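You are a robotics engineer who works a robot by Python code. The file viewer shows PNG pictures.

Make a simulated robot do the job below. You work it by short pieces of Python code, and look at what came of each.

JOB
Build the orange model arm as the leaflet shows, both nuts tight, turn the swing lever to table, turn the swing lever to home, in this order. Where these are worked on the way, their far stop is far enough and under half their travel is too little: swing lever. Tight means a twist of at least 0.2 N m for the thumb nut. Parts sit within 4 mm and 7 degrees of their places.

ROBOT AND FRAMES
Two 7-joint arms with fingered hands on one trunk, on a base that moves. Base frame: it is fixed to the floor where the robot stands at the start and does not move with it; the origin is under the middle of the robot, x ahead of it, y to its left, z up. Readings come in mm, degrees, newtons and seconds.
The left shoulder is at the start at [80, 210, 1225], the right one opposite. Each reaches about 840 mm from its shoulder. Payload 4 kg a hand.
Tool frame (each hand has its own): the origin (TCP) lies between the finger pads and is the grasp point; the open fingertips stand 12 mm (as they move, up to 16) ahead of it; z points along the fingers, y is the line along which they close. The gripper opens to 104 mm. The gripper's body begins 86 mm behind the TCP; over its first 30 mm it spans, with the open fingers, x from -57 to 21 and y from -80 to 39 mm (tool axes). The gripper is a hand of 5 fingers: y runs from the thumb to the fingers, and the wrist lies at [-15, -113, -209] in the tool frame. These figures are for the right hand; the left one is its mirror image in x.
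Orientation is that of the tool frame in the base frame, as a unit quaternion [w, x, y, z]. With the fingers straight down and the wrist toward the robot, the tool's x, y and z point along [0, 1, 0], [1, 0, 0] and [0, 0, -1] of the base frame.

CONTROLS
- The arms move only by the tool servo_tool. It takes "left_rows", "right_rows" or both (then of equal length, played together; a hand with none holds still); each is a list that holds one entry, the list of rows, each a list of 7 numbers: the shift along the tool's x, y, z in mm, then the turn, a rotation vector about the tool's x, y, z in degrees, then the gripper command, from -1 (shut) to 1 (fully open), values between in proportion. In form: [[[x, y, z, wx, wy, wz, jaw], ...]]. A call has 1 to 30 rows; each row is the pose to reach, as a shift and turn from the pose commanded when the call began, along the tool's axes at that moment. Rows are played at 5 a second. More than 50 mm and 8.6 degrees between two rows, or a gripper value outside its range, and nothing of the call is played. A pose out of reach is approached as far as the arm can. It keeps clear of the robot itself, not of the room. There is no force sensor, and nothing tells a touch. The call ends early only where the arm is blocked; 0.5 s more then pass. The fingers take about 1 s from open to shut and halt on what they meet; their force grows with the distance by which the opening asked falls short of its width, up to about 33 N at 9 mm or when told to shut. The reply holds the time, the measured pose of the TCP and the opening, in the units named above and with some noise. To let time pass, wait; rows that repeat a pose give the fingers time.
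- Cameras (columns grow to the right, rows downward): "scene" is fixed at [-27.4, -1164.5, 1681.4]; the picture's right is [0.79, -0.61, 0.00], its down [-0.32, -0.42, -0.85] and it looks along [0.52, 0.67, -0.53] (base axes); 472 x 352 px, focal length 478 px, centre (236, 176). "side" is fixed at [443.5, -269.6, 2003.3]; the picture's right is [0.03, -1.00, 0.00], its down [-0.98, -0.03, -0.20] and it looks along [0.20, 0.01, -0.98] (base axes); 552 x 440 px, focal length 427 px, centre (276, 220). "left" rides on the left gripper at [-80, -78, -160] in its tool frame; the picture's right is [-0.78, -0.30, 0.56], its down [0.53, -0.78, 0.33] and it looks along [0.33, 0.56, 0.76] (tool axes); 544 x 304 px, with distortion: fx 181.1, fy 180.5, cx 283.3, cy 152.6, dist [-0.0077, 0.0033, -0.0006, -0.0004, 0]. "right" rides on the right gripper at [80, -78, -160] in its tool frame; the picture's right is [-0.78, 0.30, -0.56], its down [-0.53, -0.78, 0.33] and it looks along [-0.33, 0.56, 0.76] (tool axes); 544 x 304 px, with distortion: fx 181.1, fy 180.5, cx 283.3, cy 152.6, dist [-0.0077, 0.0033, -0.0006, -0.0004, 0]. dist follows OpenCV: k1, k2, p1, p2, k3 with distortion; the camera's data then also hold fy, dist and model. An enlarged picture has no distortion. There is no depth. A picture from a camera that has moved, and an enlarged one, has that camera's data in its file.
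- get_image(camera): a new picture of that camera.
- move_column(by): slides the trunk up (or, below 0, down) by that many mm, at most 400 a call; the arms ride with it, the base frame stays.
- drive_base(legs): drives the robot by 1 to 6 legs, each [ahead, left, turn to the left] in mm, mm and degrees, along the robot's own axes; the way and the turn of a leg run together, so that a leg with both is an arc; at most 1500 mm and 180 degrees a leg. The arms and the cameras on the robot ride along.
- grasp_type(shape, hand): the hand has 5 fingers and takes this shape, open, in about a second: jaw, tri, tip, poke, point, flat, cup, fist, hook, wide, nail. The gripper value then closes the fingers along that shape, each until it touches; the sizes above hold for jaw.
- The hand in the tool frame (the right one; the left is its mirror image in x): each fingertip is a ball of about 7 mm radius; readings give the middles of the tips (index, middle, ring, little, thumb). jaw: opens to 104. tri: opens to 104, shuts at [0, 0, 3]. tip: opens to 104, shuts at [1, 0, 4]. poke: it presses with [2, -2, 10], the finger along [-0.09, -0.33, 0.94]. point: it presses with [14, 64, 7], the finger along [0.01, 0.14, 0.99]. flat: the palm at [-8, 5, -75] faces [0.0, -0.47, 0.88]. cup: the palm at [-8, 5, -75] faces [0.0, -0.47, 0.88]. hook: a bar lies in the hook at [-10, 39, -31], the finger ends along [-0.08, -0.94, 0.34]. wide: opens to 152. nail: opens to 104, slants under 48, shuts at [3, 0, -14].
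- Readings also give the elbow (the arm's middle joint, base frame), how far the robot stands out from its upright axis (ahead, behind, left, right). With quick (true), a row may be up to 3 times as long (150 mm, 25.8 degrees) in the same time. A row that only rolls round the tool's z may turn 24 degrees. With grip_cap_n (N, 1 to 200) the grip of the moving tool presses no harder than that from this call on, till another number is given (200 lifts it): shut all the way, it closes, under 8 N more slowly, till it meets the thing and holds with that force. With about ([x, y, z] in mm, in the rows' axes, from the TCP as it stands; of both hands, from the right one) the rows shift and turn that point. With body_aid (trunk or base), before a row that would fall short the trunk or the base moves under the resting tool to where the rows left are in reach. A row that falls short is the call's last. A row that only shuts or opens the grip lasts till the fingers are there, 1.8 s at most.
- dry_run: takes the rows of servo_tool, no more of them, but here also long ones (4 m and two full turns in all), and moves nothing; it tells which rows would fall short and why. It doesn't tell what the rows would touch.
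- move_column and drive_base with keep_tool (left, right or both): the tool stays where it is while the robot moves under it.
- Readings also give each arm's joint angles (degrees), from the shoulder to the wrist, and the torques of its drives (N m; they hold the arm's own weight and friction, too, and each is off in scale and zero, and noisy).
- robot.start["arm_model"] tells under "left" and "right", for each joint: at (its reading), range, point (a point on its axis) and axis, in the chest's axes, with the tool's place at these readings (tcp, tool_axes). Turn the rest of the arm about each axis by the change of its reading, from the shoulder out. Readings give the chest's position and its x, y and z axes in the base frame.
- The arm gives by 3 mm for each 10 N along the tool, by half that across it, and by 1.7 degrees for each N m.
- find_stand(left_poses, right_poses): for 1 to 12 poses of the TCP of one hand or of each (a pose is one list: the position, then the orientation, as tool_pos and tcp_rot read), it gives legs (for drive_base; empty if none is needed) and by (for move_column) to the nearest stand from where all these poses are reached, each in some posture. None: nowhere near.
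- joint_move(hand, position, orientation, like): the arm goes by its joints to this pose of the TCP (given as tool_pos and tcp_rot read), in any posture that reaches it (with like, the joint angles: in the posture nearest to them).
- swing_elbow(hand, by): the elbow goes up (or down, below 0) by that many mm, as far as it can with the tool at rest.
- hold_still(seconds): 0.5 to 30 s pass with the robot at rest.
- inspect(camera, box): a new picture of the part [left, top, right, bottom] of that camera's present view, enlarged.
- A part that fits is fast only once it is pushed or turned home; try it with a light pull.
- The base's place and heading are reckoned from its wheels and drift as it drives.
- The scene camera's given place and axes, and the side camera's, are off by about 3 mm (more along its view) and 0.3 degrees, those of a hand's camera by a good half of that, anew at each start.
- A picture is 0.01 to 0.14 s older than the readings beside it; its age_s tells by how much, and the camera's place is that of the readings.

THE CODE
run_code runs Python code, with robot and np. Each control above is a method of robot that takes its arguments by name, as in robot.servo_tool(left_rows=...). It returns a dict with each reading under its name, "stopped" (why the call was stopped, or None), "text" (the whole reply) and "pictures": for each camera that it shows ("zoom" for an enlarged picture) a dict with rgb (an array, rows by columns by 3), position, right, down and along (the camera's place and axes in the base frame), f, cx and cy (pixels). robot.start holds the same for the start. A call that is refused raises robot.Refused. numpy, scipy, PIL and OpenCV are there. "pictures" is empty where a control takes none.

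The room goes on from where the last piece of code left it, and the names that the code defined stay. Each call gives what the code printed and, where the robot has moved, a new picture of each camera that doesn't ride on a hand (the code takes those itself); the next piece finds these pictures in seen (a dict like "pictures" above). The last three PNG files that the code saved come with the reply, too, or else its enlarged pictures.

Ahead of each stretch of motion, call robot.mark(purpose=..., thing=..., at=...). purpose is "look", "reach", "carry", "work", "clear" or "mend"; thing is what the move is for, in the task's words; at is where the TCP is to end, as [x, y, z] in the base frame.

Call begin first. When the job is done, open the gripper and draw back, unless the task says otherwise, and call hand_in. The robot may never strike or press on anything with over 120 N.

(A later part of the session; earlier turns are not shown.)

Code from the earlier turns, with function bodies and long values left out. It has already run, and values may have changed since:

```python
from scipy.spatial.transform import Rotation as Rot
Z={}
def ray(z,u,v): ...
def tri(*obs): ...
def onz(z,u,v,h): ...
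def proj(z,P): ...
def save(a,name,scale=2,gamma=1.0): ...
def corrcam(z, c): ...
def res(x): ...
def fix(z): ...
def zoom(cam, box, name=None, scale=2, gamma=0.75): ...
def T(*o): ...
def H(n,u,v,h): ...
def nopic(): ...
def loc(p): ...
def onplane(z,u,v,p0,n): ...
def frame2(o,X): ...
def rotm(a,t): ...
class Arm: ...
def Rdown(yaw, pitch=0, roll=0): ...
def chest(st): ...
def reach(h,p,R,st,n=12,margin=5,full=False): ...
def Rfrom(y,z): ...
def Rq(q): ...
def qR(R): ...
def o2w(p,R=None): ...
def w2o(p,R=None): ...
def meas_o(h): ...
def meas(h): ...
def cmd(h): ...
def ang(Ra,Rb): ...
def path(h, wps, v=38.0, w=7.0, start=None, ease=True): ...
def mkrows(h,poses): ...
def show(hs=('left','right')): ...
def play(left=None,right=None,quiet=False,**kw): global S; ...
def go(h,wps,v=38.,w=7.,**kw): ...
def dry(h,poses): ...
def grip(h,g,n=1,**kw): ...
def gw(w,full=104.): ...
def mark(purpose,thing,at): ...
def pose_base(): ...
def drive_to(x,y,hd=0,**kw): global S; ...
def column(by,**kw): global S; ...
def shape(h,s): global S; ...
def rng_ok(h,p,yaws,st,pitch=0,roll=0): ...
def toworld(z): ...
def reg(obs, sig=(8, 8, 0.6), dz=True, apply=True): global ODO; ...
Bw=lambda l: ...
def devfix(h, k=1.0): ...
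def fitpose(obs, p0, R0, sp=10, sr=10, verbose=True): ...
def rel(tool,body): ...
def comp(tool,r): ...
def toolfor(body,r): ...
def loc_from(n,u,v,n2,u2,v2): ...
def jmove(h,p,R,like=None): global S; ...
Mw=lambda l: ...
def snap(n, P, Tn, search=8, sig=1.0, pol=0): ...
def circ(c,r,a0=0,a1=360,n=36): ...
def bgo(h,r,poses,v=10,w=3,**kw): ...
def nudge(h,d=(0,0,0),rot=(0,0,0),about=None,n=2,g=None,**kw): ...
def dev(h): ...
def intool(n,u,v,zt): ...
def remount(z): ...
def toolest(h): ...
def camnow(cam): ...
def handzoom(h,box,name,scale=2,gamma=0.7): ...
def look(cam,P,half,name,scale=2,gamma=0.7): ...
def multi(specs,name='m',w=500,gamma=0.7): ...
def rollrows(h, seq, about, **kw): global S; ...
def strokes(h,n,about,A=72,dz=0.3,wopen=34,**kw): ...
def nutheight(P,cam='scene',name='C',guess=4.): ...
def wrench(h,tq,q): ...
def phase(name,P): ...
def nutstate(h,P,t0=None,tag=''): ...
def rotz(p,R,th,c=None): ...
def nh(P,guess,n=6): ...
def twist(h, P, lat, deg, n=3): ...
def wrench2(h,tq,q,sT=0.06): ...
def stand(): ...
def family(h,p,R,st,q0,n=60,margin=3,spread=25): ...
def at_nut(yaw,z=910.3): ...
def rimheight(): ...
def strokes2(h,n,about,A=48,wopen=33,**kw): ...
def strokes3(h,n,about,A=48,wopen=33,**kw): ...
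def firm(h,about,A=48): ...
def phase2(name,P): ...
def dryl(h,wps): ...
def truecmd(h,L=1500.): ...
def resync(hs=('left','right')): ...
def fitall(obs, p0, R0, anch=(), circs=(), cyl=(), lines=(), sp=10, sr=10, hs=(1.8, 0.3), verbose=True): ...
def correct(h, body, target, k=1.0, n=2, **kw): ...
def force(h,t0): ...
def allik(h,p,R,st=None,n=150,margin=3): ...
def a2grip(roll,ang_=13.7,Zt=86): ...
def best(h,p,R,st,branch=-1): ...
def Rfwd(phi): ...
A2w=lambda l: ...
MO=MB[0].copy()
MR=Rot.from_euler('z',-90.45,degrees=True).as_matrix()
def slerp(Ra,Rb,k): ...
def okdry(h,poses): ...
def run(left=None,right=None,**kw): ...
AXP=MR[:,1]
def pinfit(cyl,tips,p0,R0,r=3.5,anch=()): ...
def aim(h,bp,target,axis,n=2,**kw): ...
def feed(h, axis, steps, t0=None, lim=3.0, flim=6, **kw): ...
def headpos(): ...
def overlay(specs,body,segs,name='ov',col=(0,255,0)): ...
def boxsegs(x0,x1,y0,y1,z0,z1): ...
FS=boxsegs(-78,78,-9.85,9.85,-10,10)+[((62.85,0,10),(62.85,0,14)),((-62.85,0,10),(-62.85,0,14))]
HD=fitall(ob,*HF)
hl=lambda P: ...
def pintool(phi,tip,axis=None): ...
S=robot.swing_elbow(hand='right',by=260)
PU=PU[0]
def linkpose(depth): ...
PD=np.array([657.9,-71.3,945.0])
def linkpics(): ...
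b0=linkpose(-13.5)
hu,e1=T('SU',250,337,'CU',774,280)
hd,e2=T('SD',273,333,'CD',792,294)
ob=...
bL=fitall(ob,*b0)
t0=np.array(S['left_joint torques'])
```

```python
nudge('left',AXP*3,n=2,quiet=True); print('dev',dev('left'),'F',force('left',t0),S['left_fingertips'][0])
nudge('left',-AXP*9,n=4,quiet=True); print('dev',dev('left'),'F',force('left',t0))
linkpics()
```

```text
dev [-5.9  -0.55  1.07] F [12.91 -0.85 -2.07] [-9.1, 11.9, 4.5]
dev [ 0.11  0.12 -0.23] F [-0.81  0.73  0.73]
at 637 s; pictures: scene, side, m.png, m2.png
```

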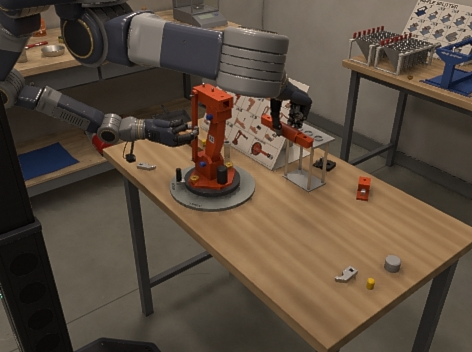

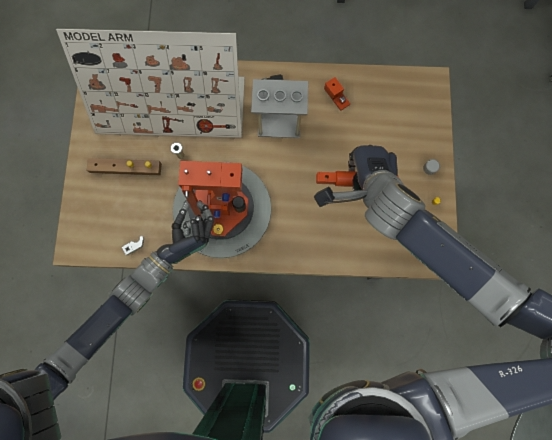

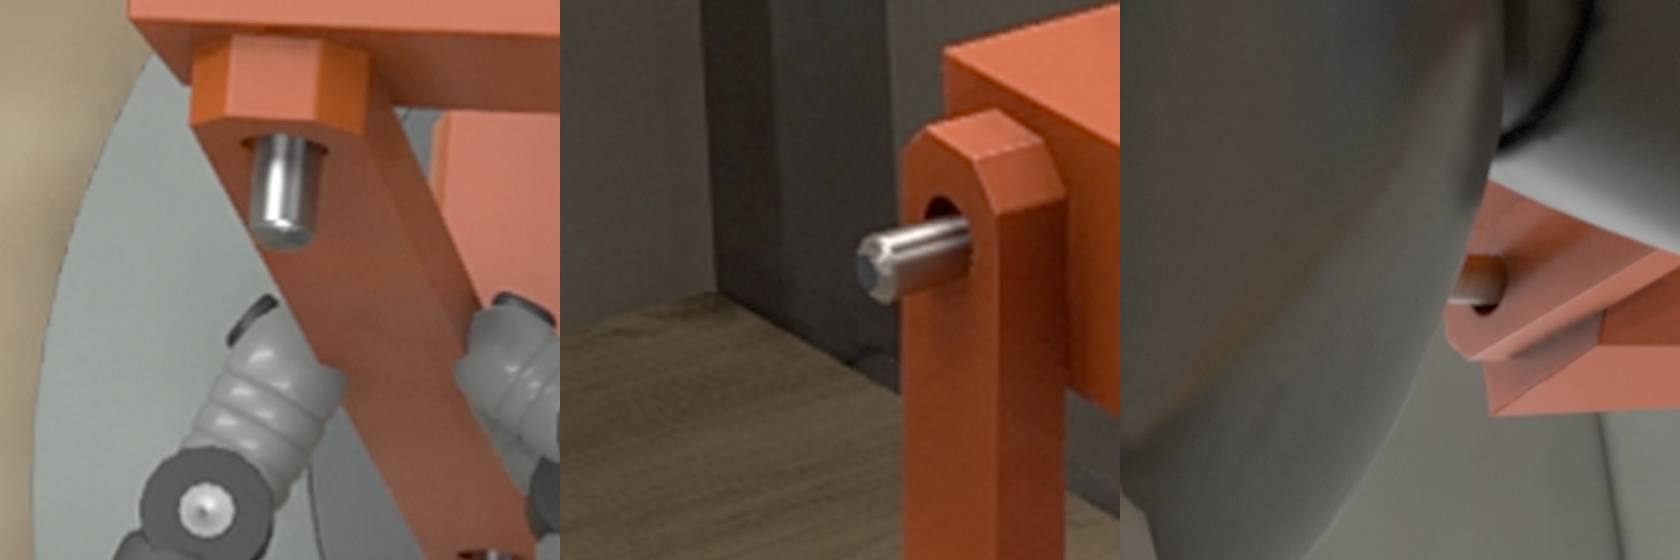

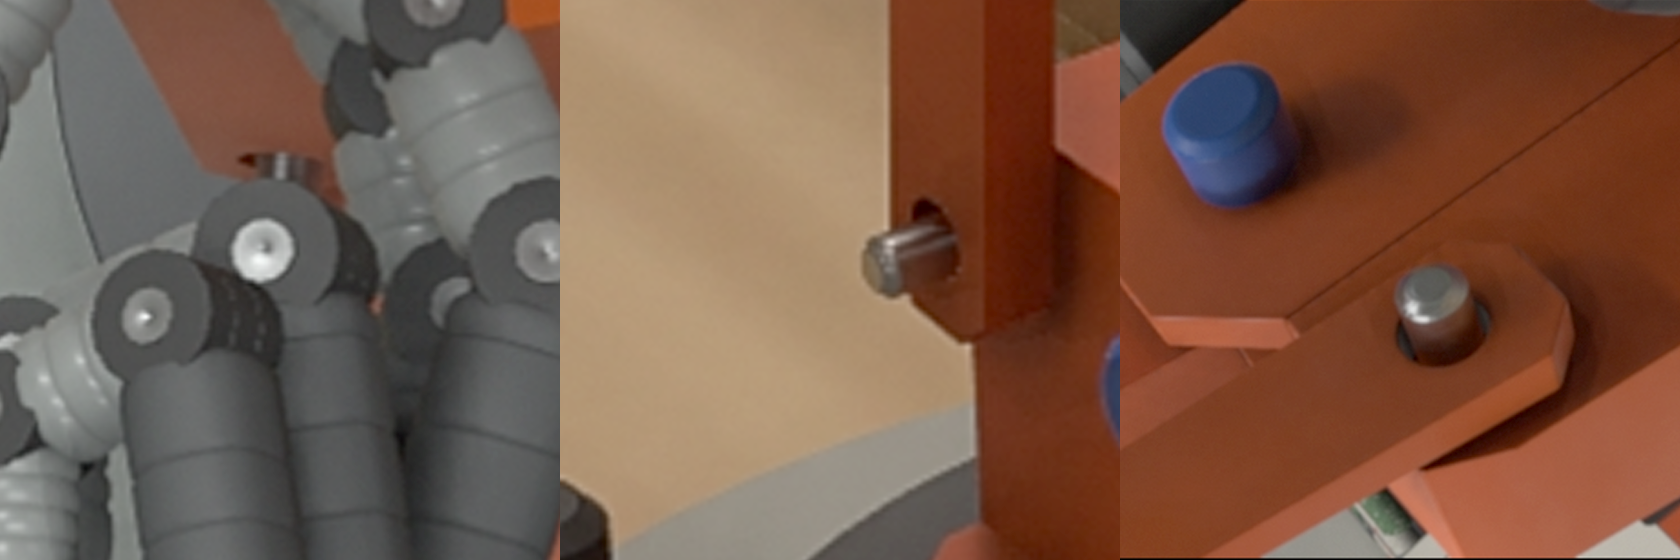

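```python
nudge('left',AXP*8.5,n=3,quiet=True); print('dev',dev('left'),'F',force('left',t0))
multi([('side',PU+AXP*13,18,'SU'),('scene',PU+AXP*13,22,'CU')],w=750,name='m')
multi([('side',PD+AXP*13,22,'SD'),('scene',PD+AXP*13,22,'CD'),('left',PD+AXP*13,22,'LD')],w=600,name='m2')
zoom('side',[385,228,480,272],'lf_b',3);
```

```text
dev [-3.8  -0.48 -0.03] F [11.38 -1.96 -1.84]
at 638 s; pictures: scene, side, m.png, m2.png, lf_b.png
```

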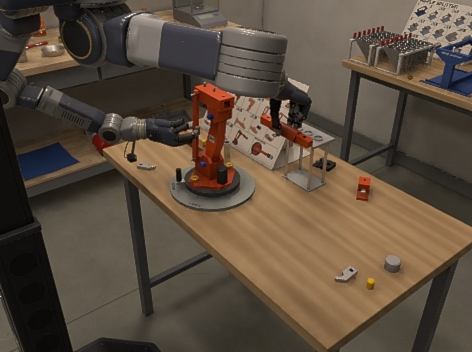

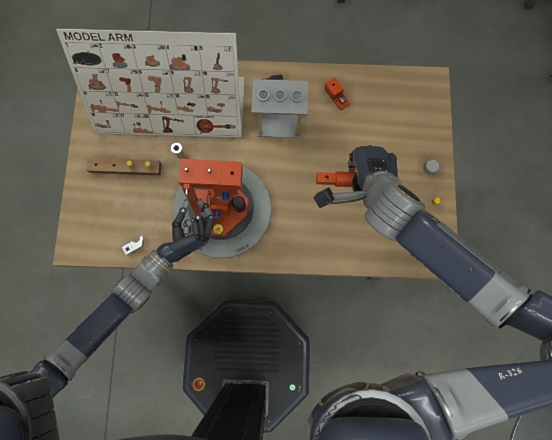

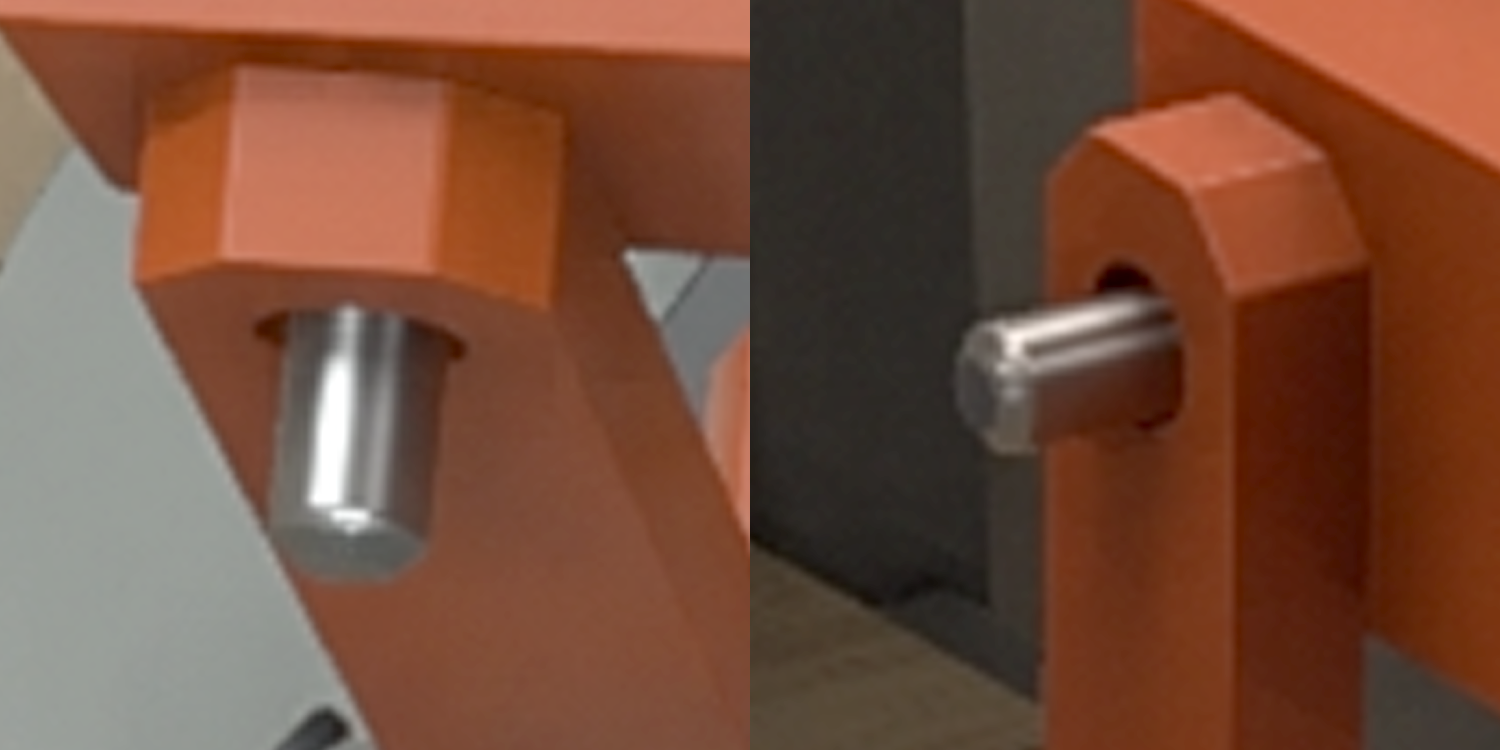

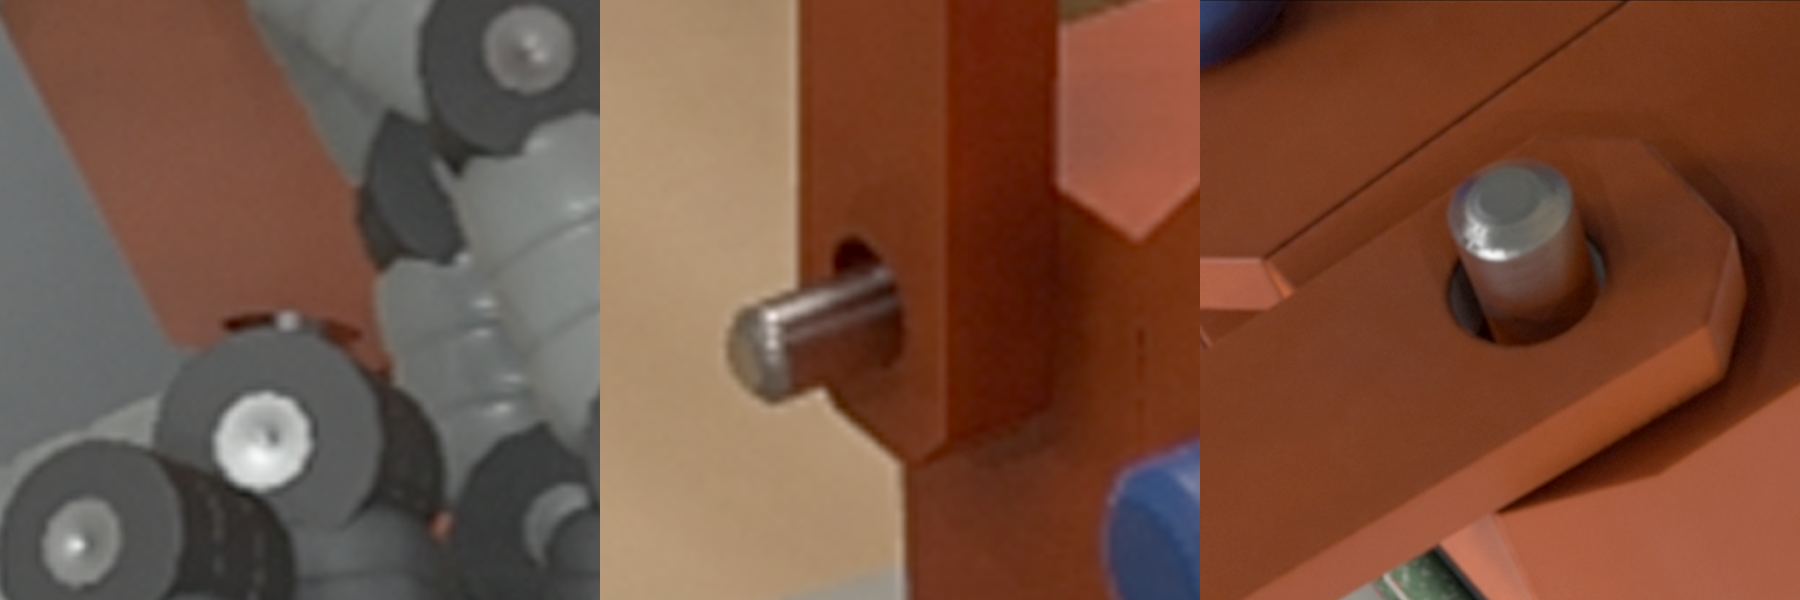

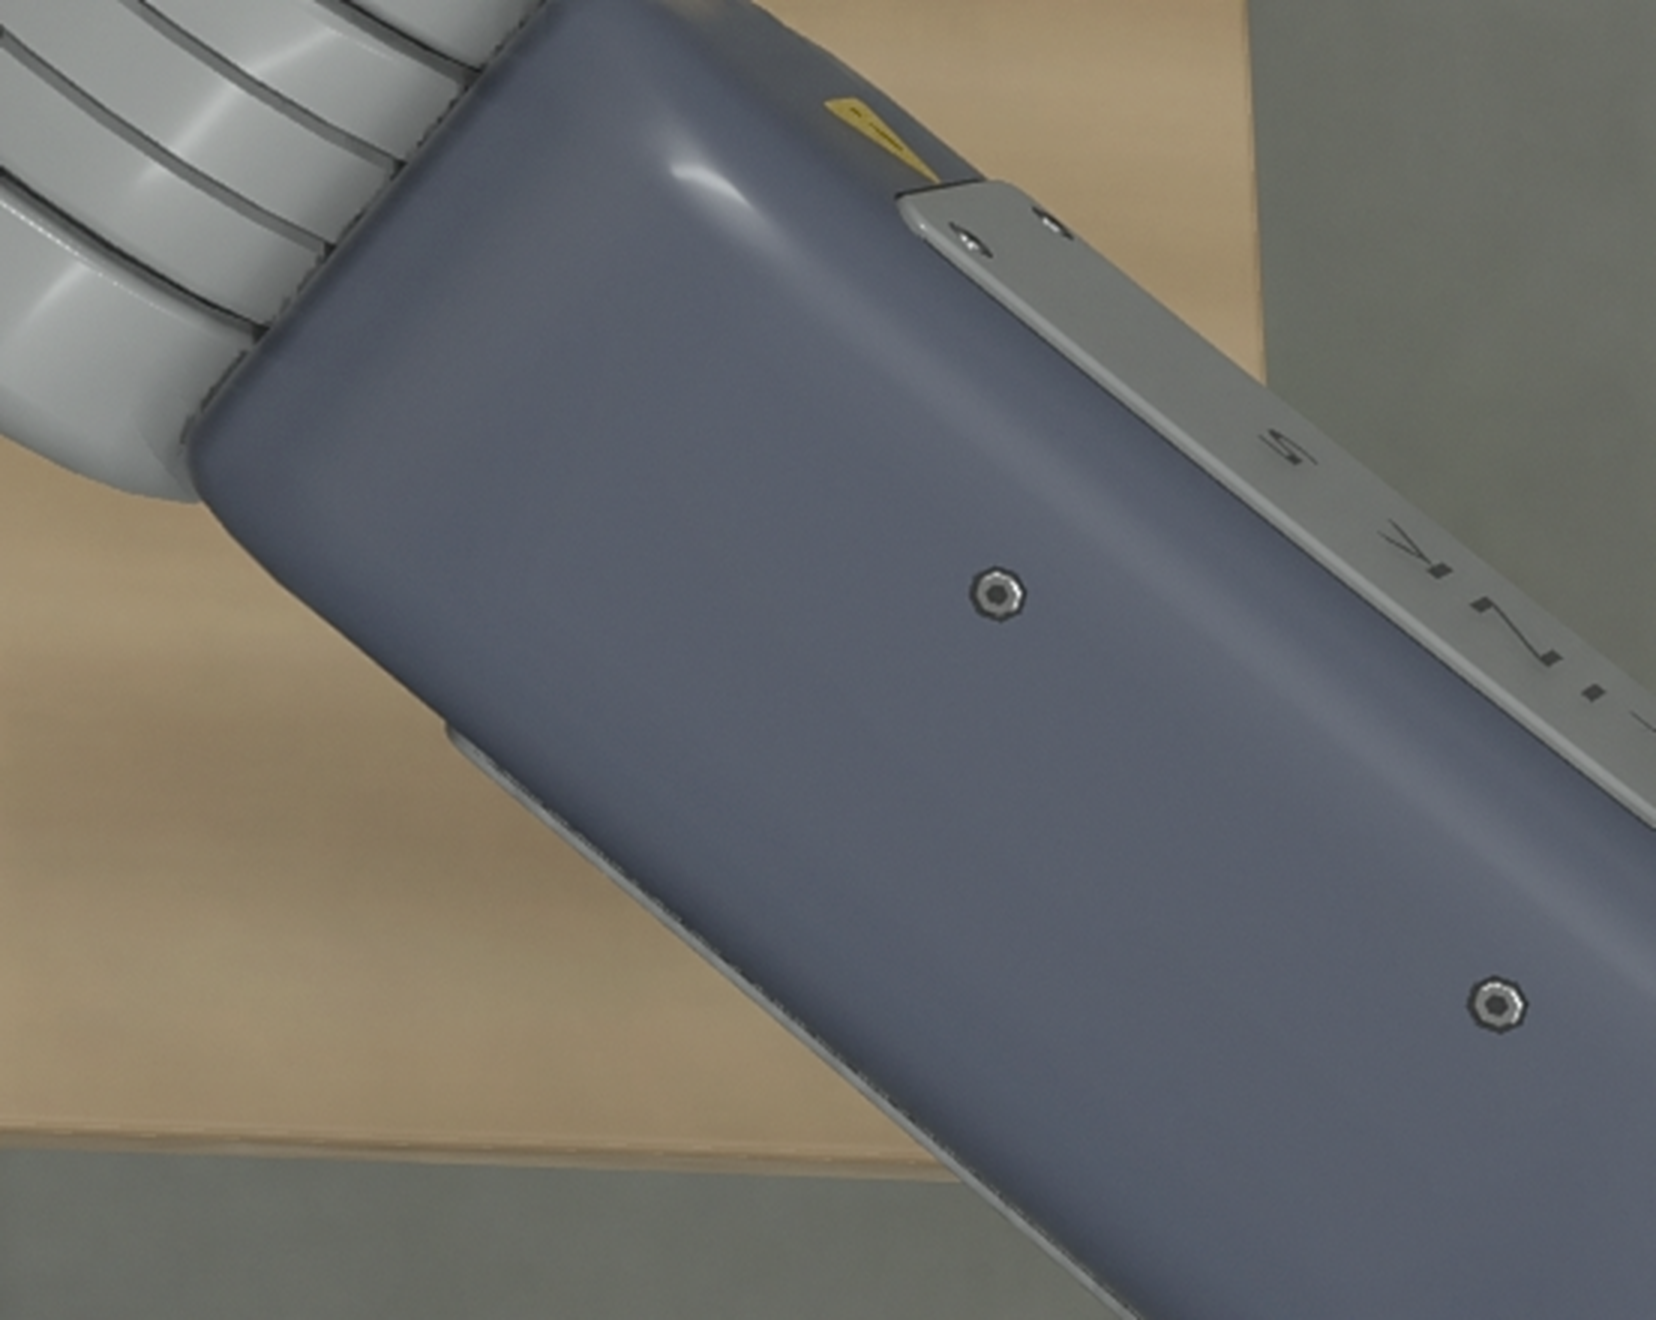

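```python
a1,e=T('SU',447,79,'CU',1324,157); a2,_=T('SU',235,64,'CU',1236,94); a3,_=T('SU',436,272,'CU',1188,188); print('link top back',a1,a2,'front',a3,e)
print('head edge',H('SU',340,35,a1[2]+3.5),'peg tip',T('SU',349,547,'CU',980,390))
hd,e=T('SD',292,329,'CD',869,302); print('lower hole outer face',hd,MR.T@(hd-MO),e,'tip',MR.T@(onplane(Z['CD'],748,357,PD,np.array([0,1.,0]))-MO))
zoom('side',[140,105,245,145],'lf_b',3); zoom('scene',[225,125,285,170],'lf_c',3);
```

```text
link top back [ 682.75  -89.69 1171.14] [ 683.09  -79.82 1171.86] front [ 673.08  -89.94 1171.67] [0.03, 0.03]
head edge [ 683.77  -85.26 1174.64] peg tip (array([ 662.24,  -84.07, 1160.01]), [0.42, 0.42])
lower hole outer face [668.54 -71.02 945.5 ] [-46.3  -35.57  58.43] [0.07, 0.07] tip [-45.93 -46.48  57.75]
at 638 s; pictures: lf_b.png, lf_c.png
```

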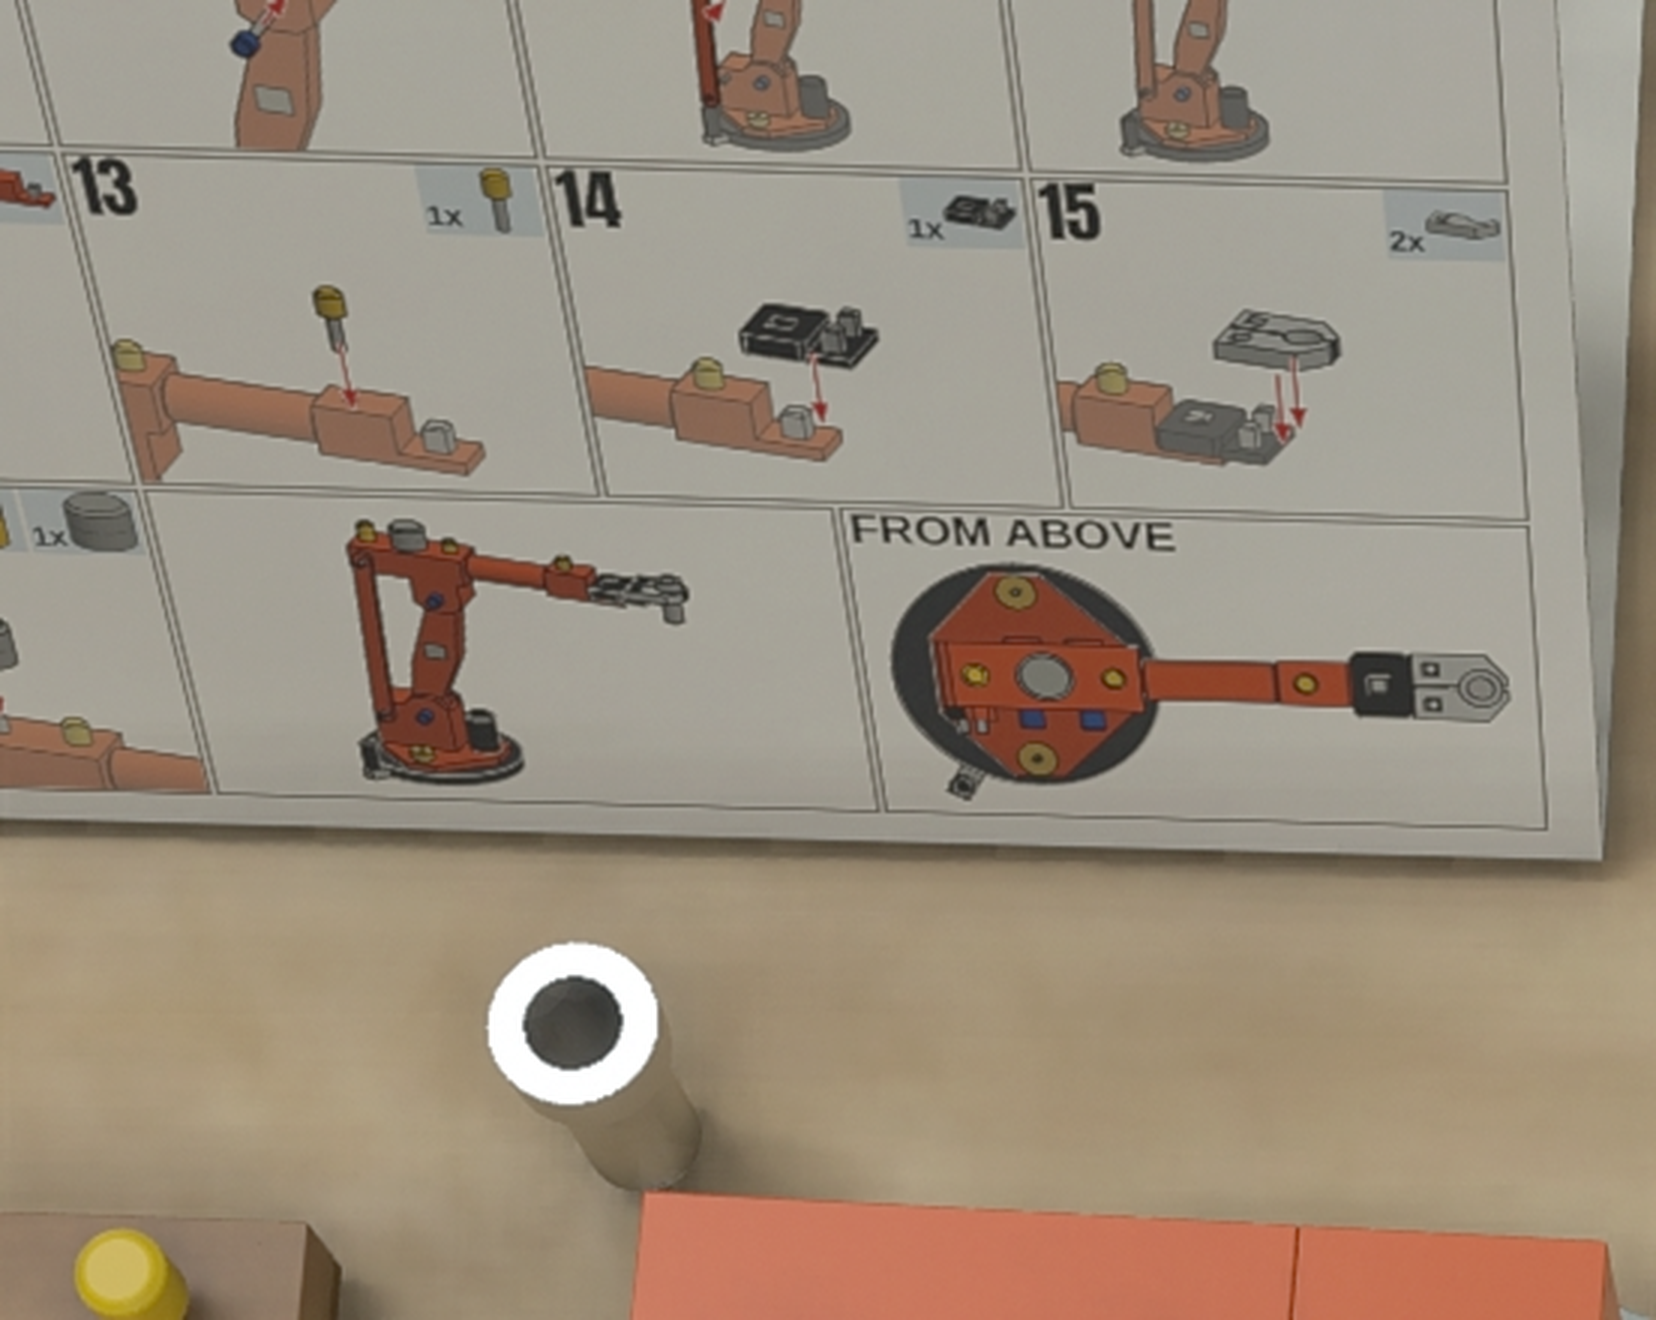

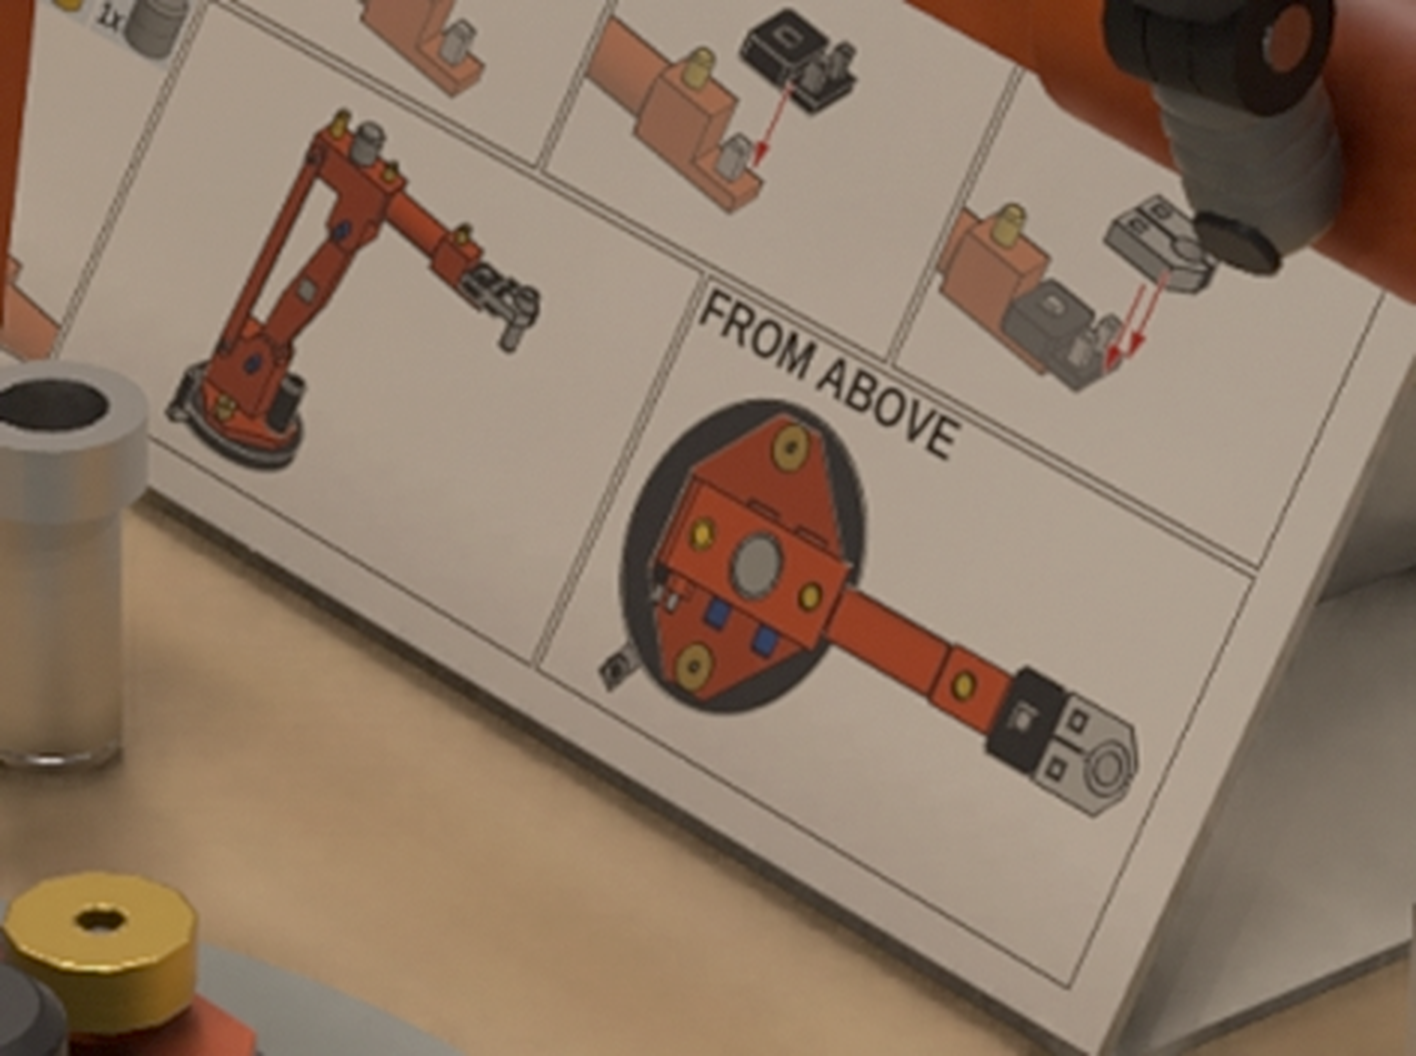

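```python
p,R=cmd('left')
mark('clear','link',p-AXP*55)
q_=p-AXP*5.8+[0,0,-0.8]
play(left=[(p-AXP*3,R,-1),(q_,R,-1),(q_,R,-1),(q_,R,gw(24)),(q_,R,gw(34)),(q_,R,gw(34))],quiet=True)
Y1=np.array([813.5,86.3,898.7]); Y2=np.array([813.8,136.1,898.7])
p,R=cmd('left')
for yw in (-10,-30,-50):
    Ry=Rdown(yw)
    wps=[(p-AXP*38,R,gw(34),20),(np.array([625,10,1050.]),slerp(R,Ry,0.25),gw(34)),(np.array([720,85,1000.]),slerp(R,Ry,0.75),gw(34)),(Y1+[-6,0,60],Ry,gw(34)),(Y1+[0,0,30],Ry,gw(34),22)]
    pl=path('left',wps); print(yw,len(pl),dryl('left',[(x[0],x[1]) for x in pl]+[(Y1,Ry)])[:200])
YH=HD[0]+HD[1]@[16.2,0,57.3]
for yw in (0,-30,-60,-90,30): print(yw,best('left',Y1,Rdown(yw),stand()),best('left',YH+[0,0,16],Rdown(yw),stand()),best('left',YH+[0,0,60],Rdown(yw),stand()))
linkpics()
```

```text
-10 22 every row is in reach
-30 20 every row is in reach
-50 19 every row is in reach
0 [ -21.   36.   69.   46.  -10.  -35.  -44.  453.  -33. 1214.] [  14.   86.  -99.   98.   47.  -81.   91.  585.  138. 1441.] [  13.   98. -100.   99.   59.  -78.   93.  583.  134. 1505.]
-30 [  -7.   46.   79.   34.  -10.  -50.  -89.  507.    0. 1248.] [  20.   51.  -67.  100.   32.  -83.   30.  508.  141. 1265.] [  25.   78.  -84.  101.   53.  -73.   48.  558.  186. 1397.]
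-60 None [  28.   66.  -79.   93.   66.  -64.   -0.  530.  193. 1334.] [  28.   72.  -76.   94.   71.  -67.    2.  543.  195. 1364.]
-90 None [  25.   75.  -84.   79.   98.  -64.  -42.  552.  188. 1379.] [  24.   75.  -75.   80.   95.  -72.  -39.  555.  182. 1378.]
30 [ -26.   34.   59.   45.  -49.  -33.   27.  436.  -39. 1206.] [  -2.  101. -115.   88.   70.  -85.  123.  593.   55. 1526.] [   1.  101. -105.   89.   69.  -93.  118.  592.   71. 1524.]
at 640 s; pictures: scene, side, m.png, m2.png
```

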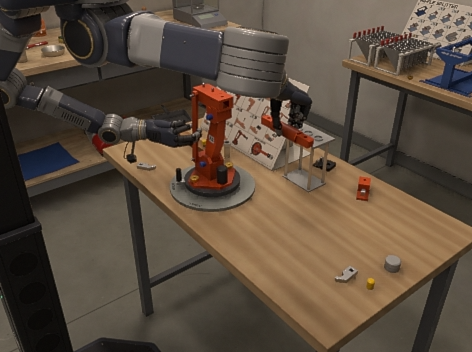

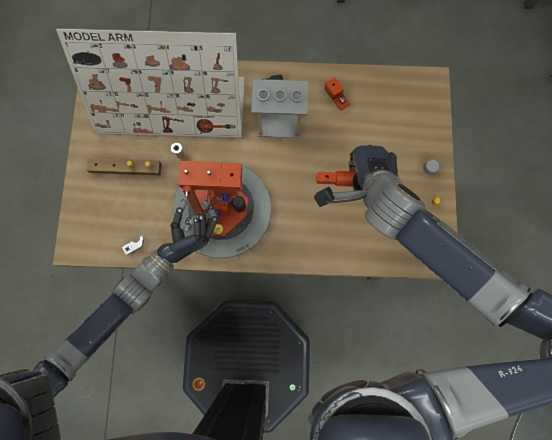

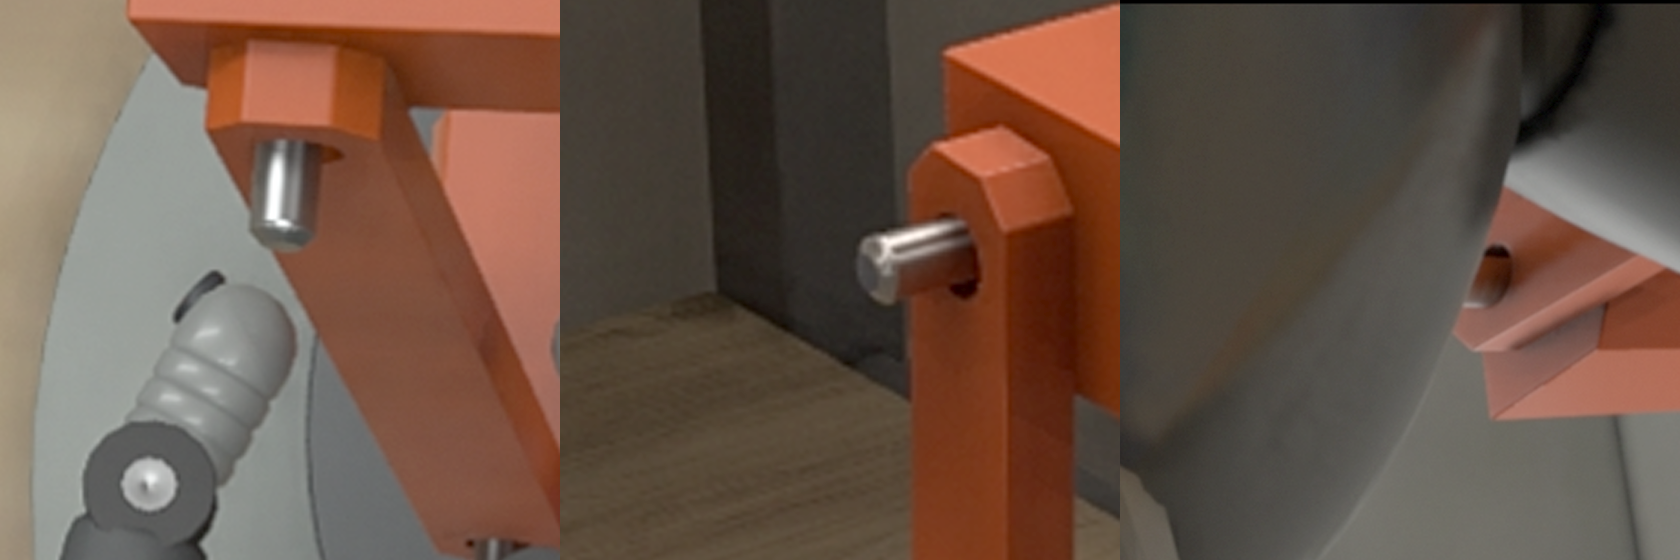

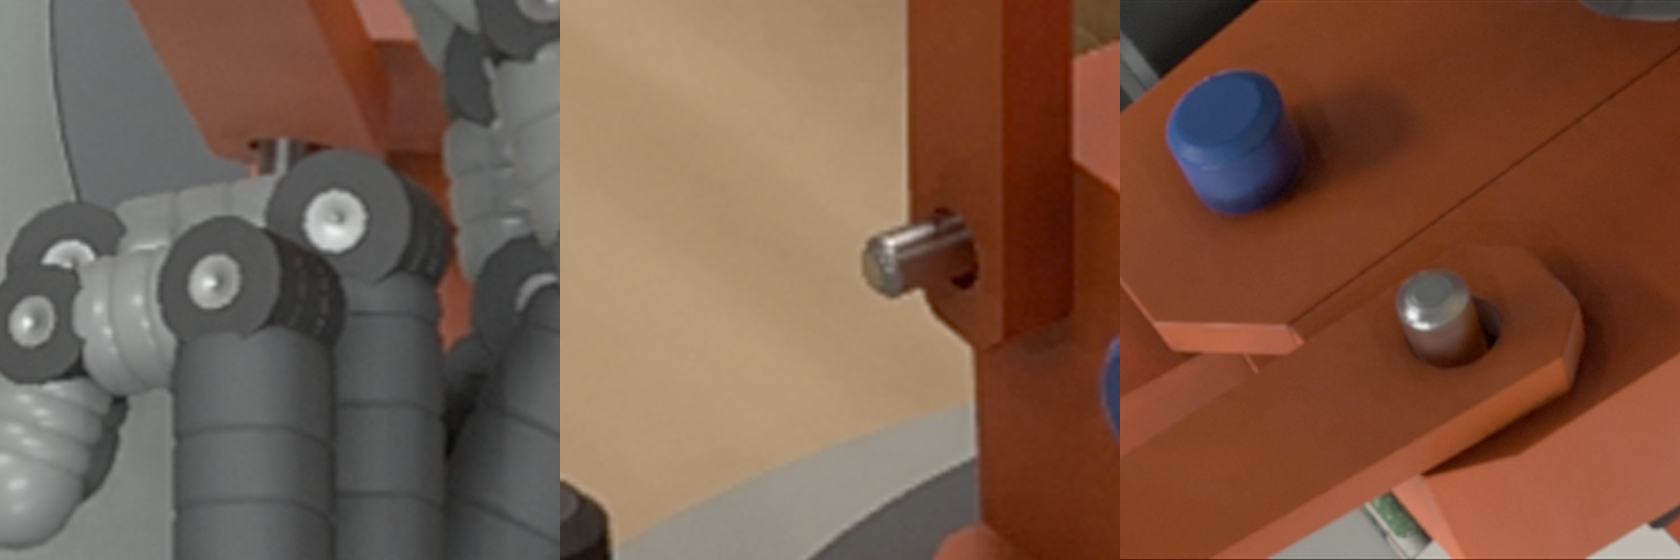

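```python
pm_,Rm_=meas('right')
FRt=np.array([[0,1,0],[-1,0,0],[0,0,1.]]).T  # forearm X toward +y
b0=(pm_+[0,-2,-2],FRt)
multi([('right',b0[0]+[0,40,0],60,'R'),('side',b0[0],95,'S'),('scene',b0[0],95,'C')],w=620,name='m'); overlay(['R','S','C'],b0,FS)
```

```text
at 640 s; pictures: m.png, ov.png
```

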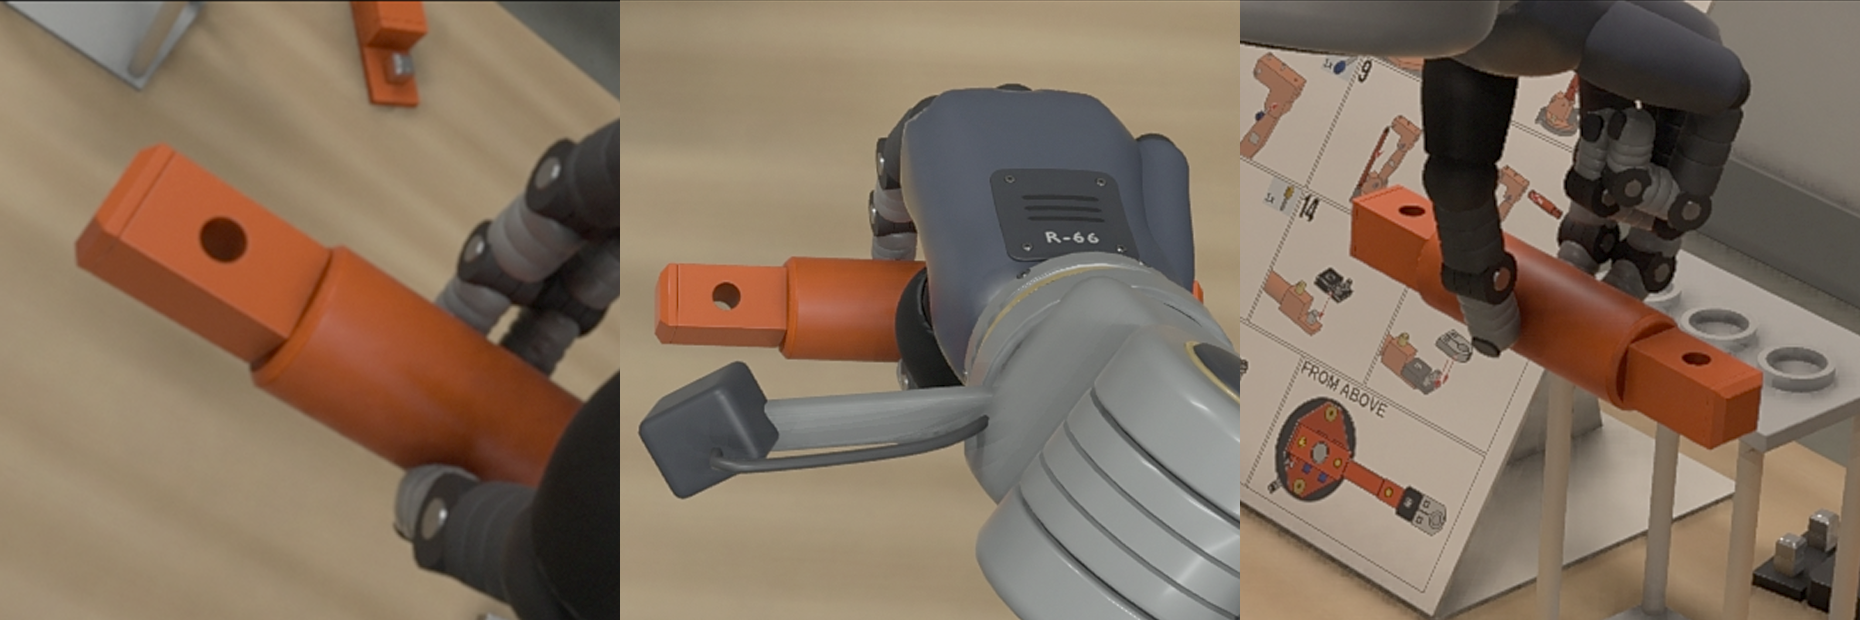

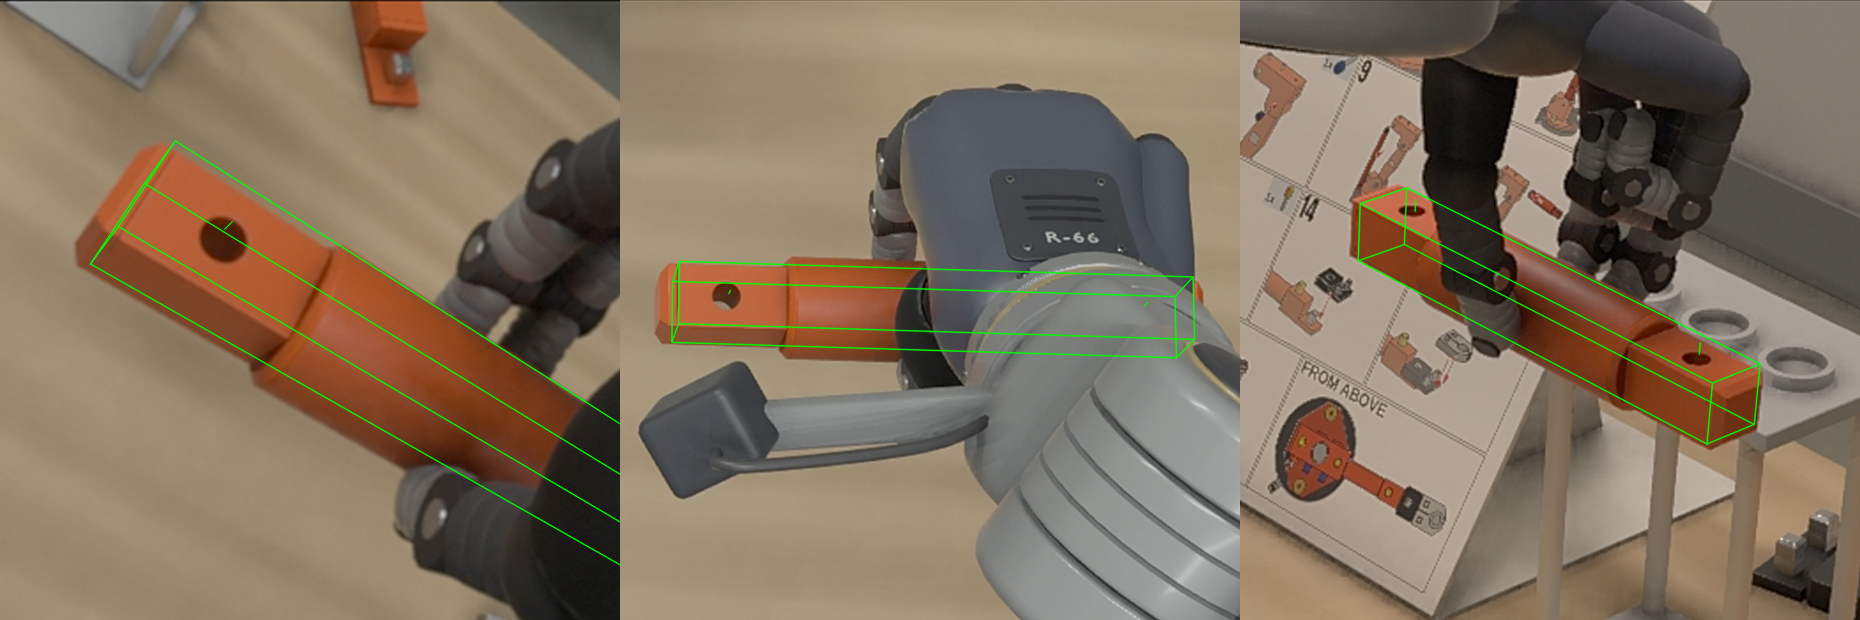

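```python
ob=[('S',[62.85,0,10],726,295),('S',[78,-9.85,10],680,264),('S',[78,9.85,10],678,325),('C',[62.85,0,10],1411,210),('C',[-62.85,0,10],1696,358),('R',[62.85,0,10],223,239),('R',[78,-9.85,10],174,152),('R',[78,9.85,10],116,236),('R',[78,9.85,-10],91,273)]
bF=fitall(ob,*b0,sr=4); rF=rel((pm_,Rm_),bF)
def farmpose(X,hd=None):
    hd=HD if hd is None else hd
    return hd[0]+hd[1]@[X,0,41], hd[1]@np.diag([-1,-1,1.])
tp,tR=toolfor(farmpose(123),rF); print(tp,np.degrees(Rot.from_matrix(tR@Rdown(0).T).as_rotvec()))
Ry=Rdown(-30); p,R=cmd('left')
wps=[(p-AXP*38,R,gw(34),20),(np.array([625,10,1050.]),slerp(R,Ry,0.25),gw(34)),(np.array([720,85,1000.]),slerp(R,Ry,0.75),gw(34)),(Y1+[-6,0,60],Ry,gw(34)),(Y1+[0,0,30],Ry,gw(34),22)]
pl=path('left',wps)
pr=[(*cmd('right'),-1)]*8+path('right',[(tp+[0,-25,0],tR,-1,25),(tp,tR,-1,12)])
print(len(pl),len(pr),dryl('right',[(tp,tR),(tp+[0,46,0],tR)]))
mark('carry','forearm',tp+[0,44,0])
run(left=pl,right=pr)
SK=HD[0]+HD[1]@[34,0,41]
multi([('right',SK+[0,-12,0],50,'R'),('side',SK+[0,-12,0],50,'S'),('scene',SK+[0,-45,0],95,'C')],w=620,name='m'); overlay(['R','S','C'],farmpose(123),FS)
multi([('left',Y1,45,'L'),('side',Y1,45,'S2')],w=500,name='m2')
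```

```text
fit shift [-0.85  0.5  -0.14] rot [ 0.68 -0.12 -0.02] sd [0.51 0.36 0.39 0.32 1.61 0.32] 
 cams ['right'] [ 0.12 -1.2  -0.81  0.09 -0.06  0.06] 
 res [ 0.6  0.3 -0.5 -0.2 -0.1  0.2  0.4  0.  -0.  -0.1  0.1  0.1  0.1 -0.3  0.2  0.1 -0.5 -0. ]
[ 704.11 -280.39 1161.42] [-0.44  0.22 -0.2 ]
20 17 every row is in reach
left at [815.15  87.15 929.1 ] dev [1.65 0.85 0.4 ] rot [ 0.1   0.06 -0.14] w 33.6 q [-10.  42.  65.  44.  -1. -57. -81.] el [ 482.   -2. 1231.]
right at [ 704.14 -280.52 1160.9 ] dev [ 0.03 -0.14 -0.52] rot [0.2  0.03 0.36] w 20.2 q [  40.   82. -104.  109.   40.  -71.   81.] el [ 520. -578. 1422.]
at 645 s; pictures: scene, side, m.png, ov.png, m2.png
```

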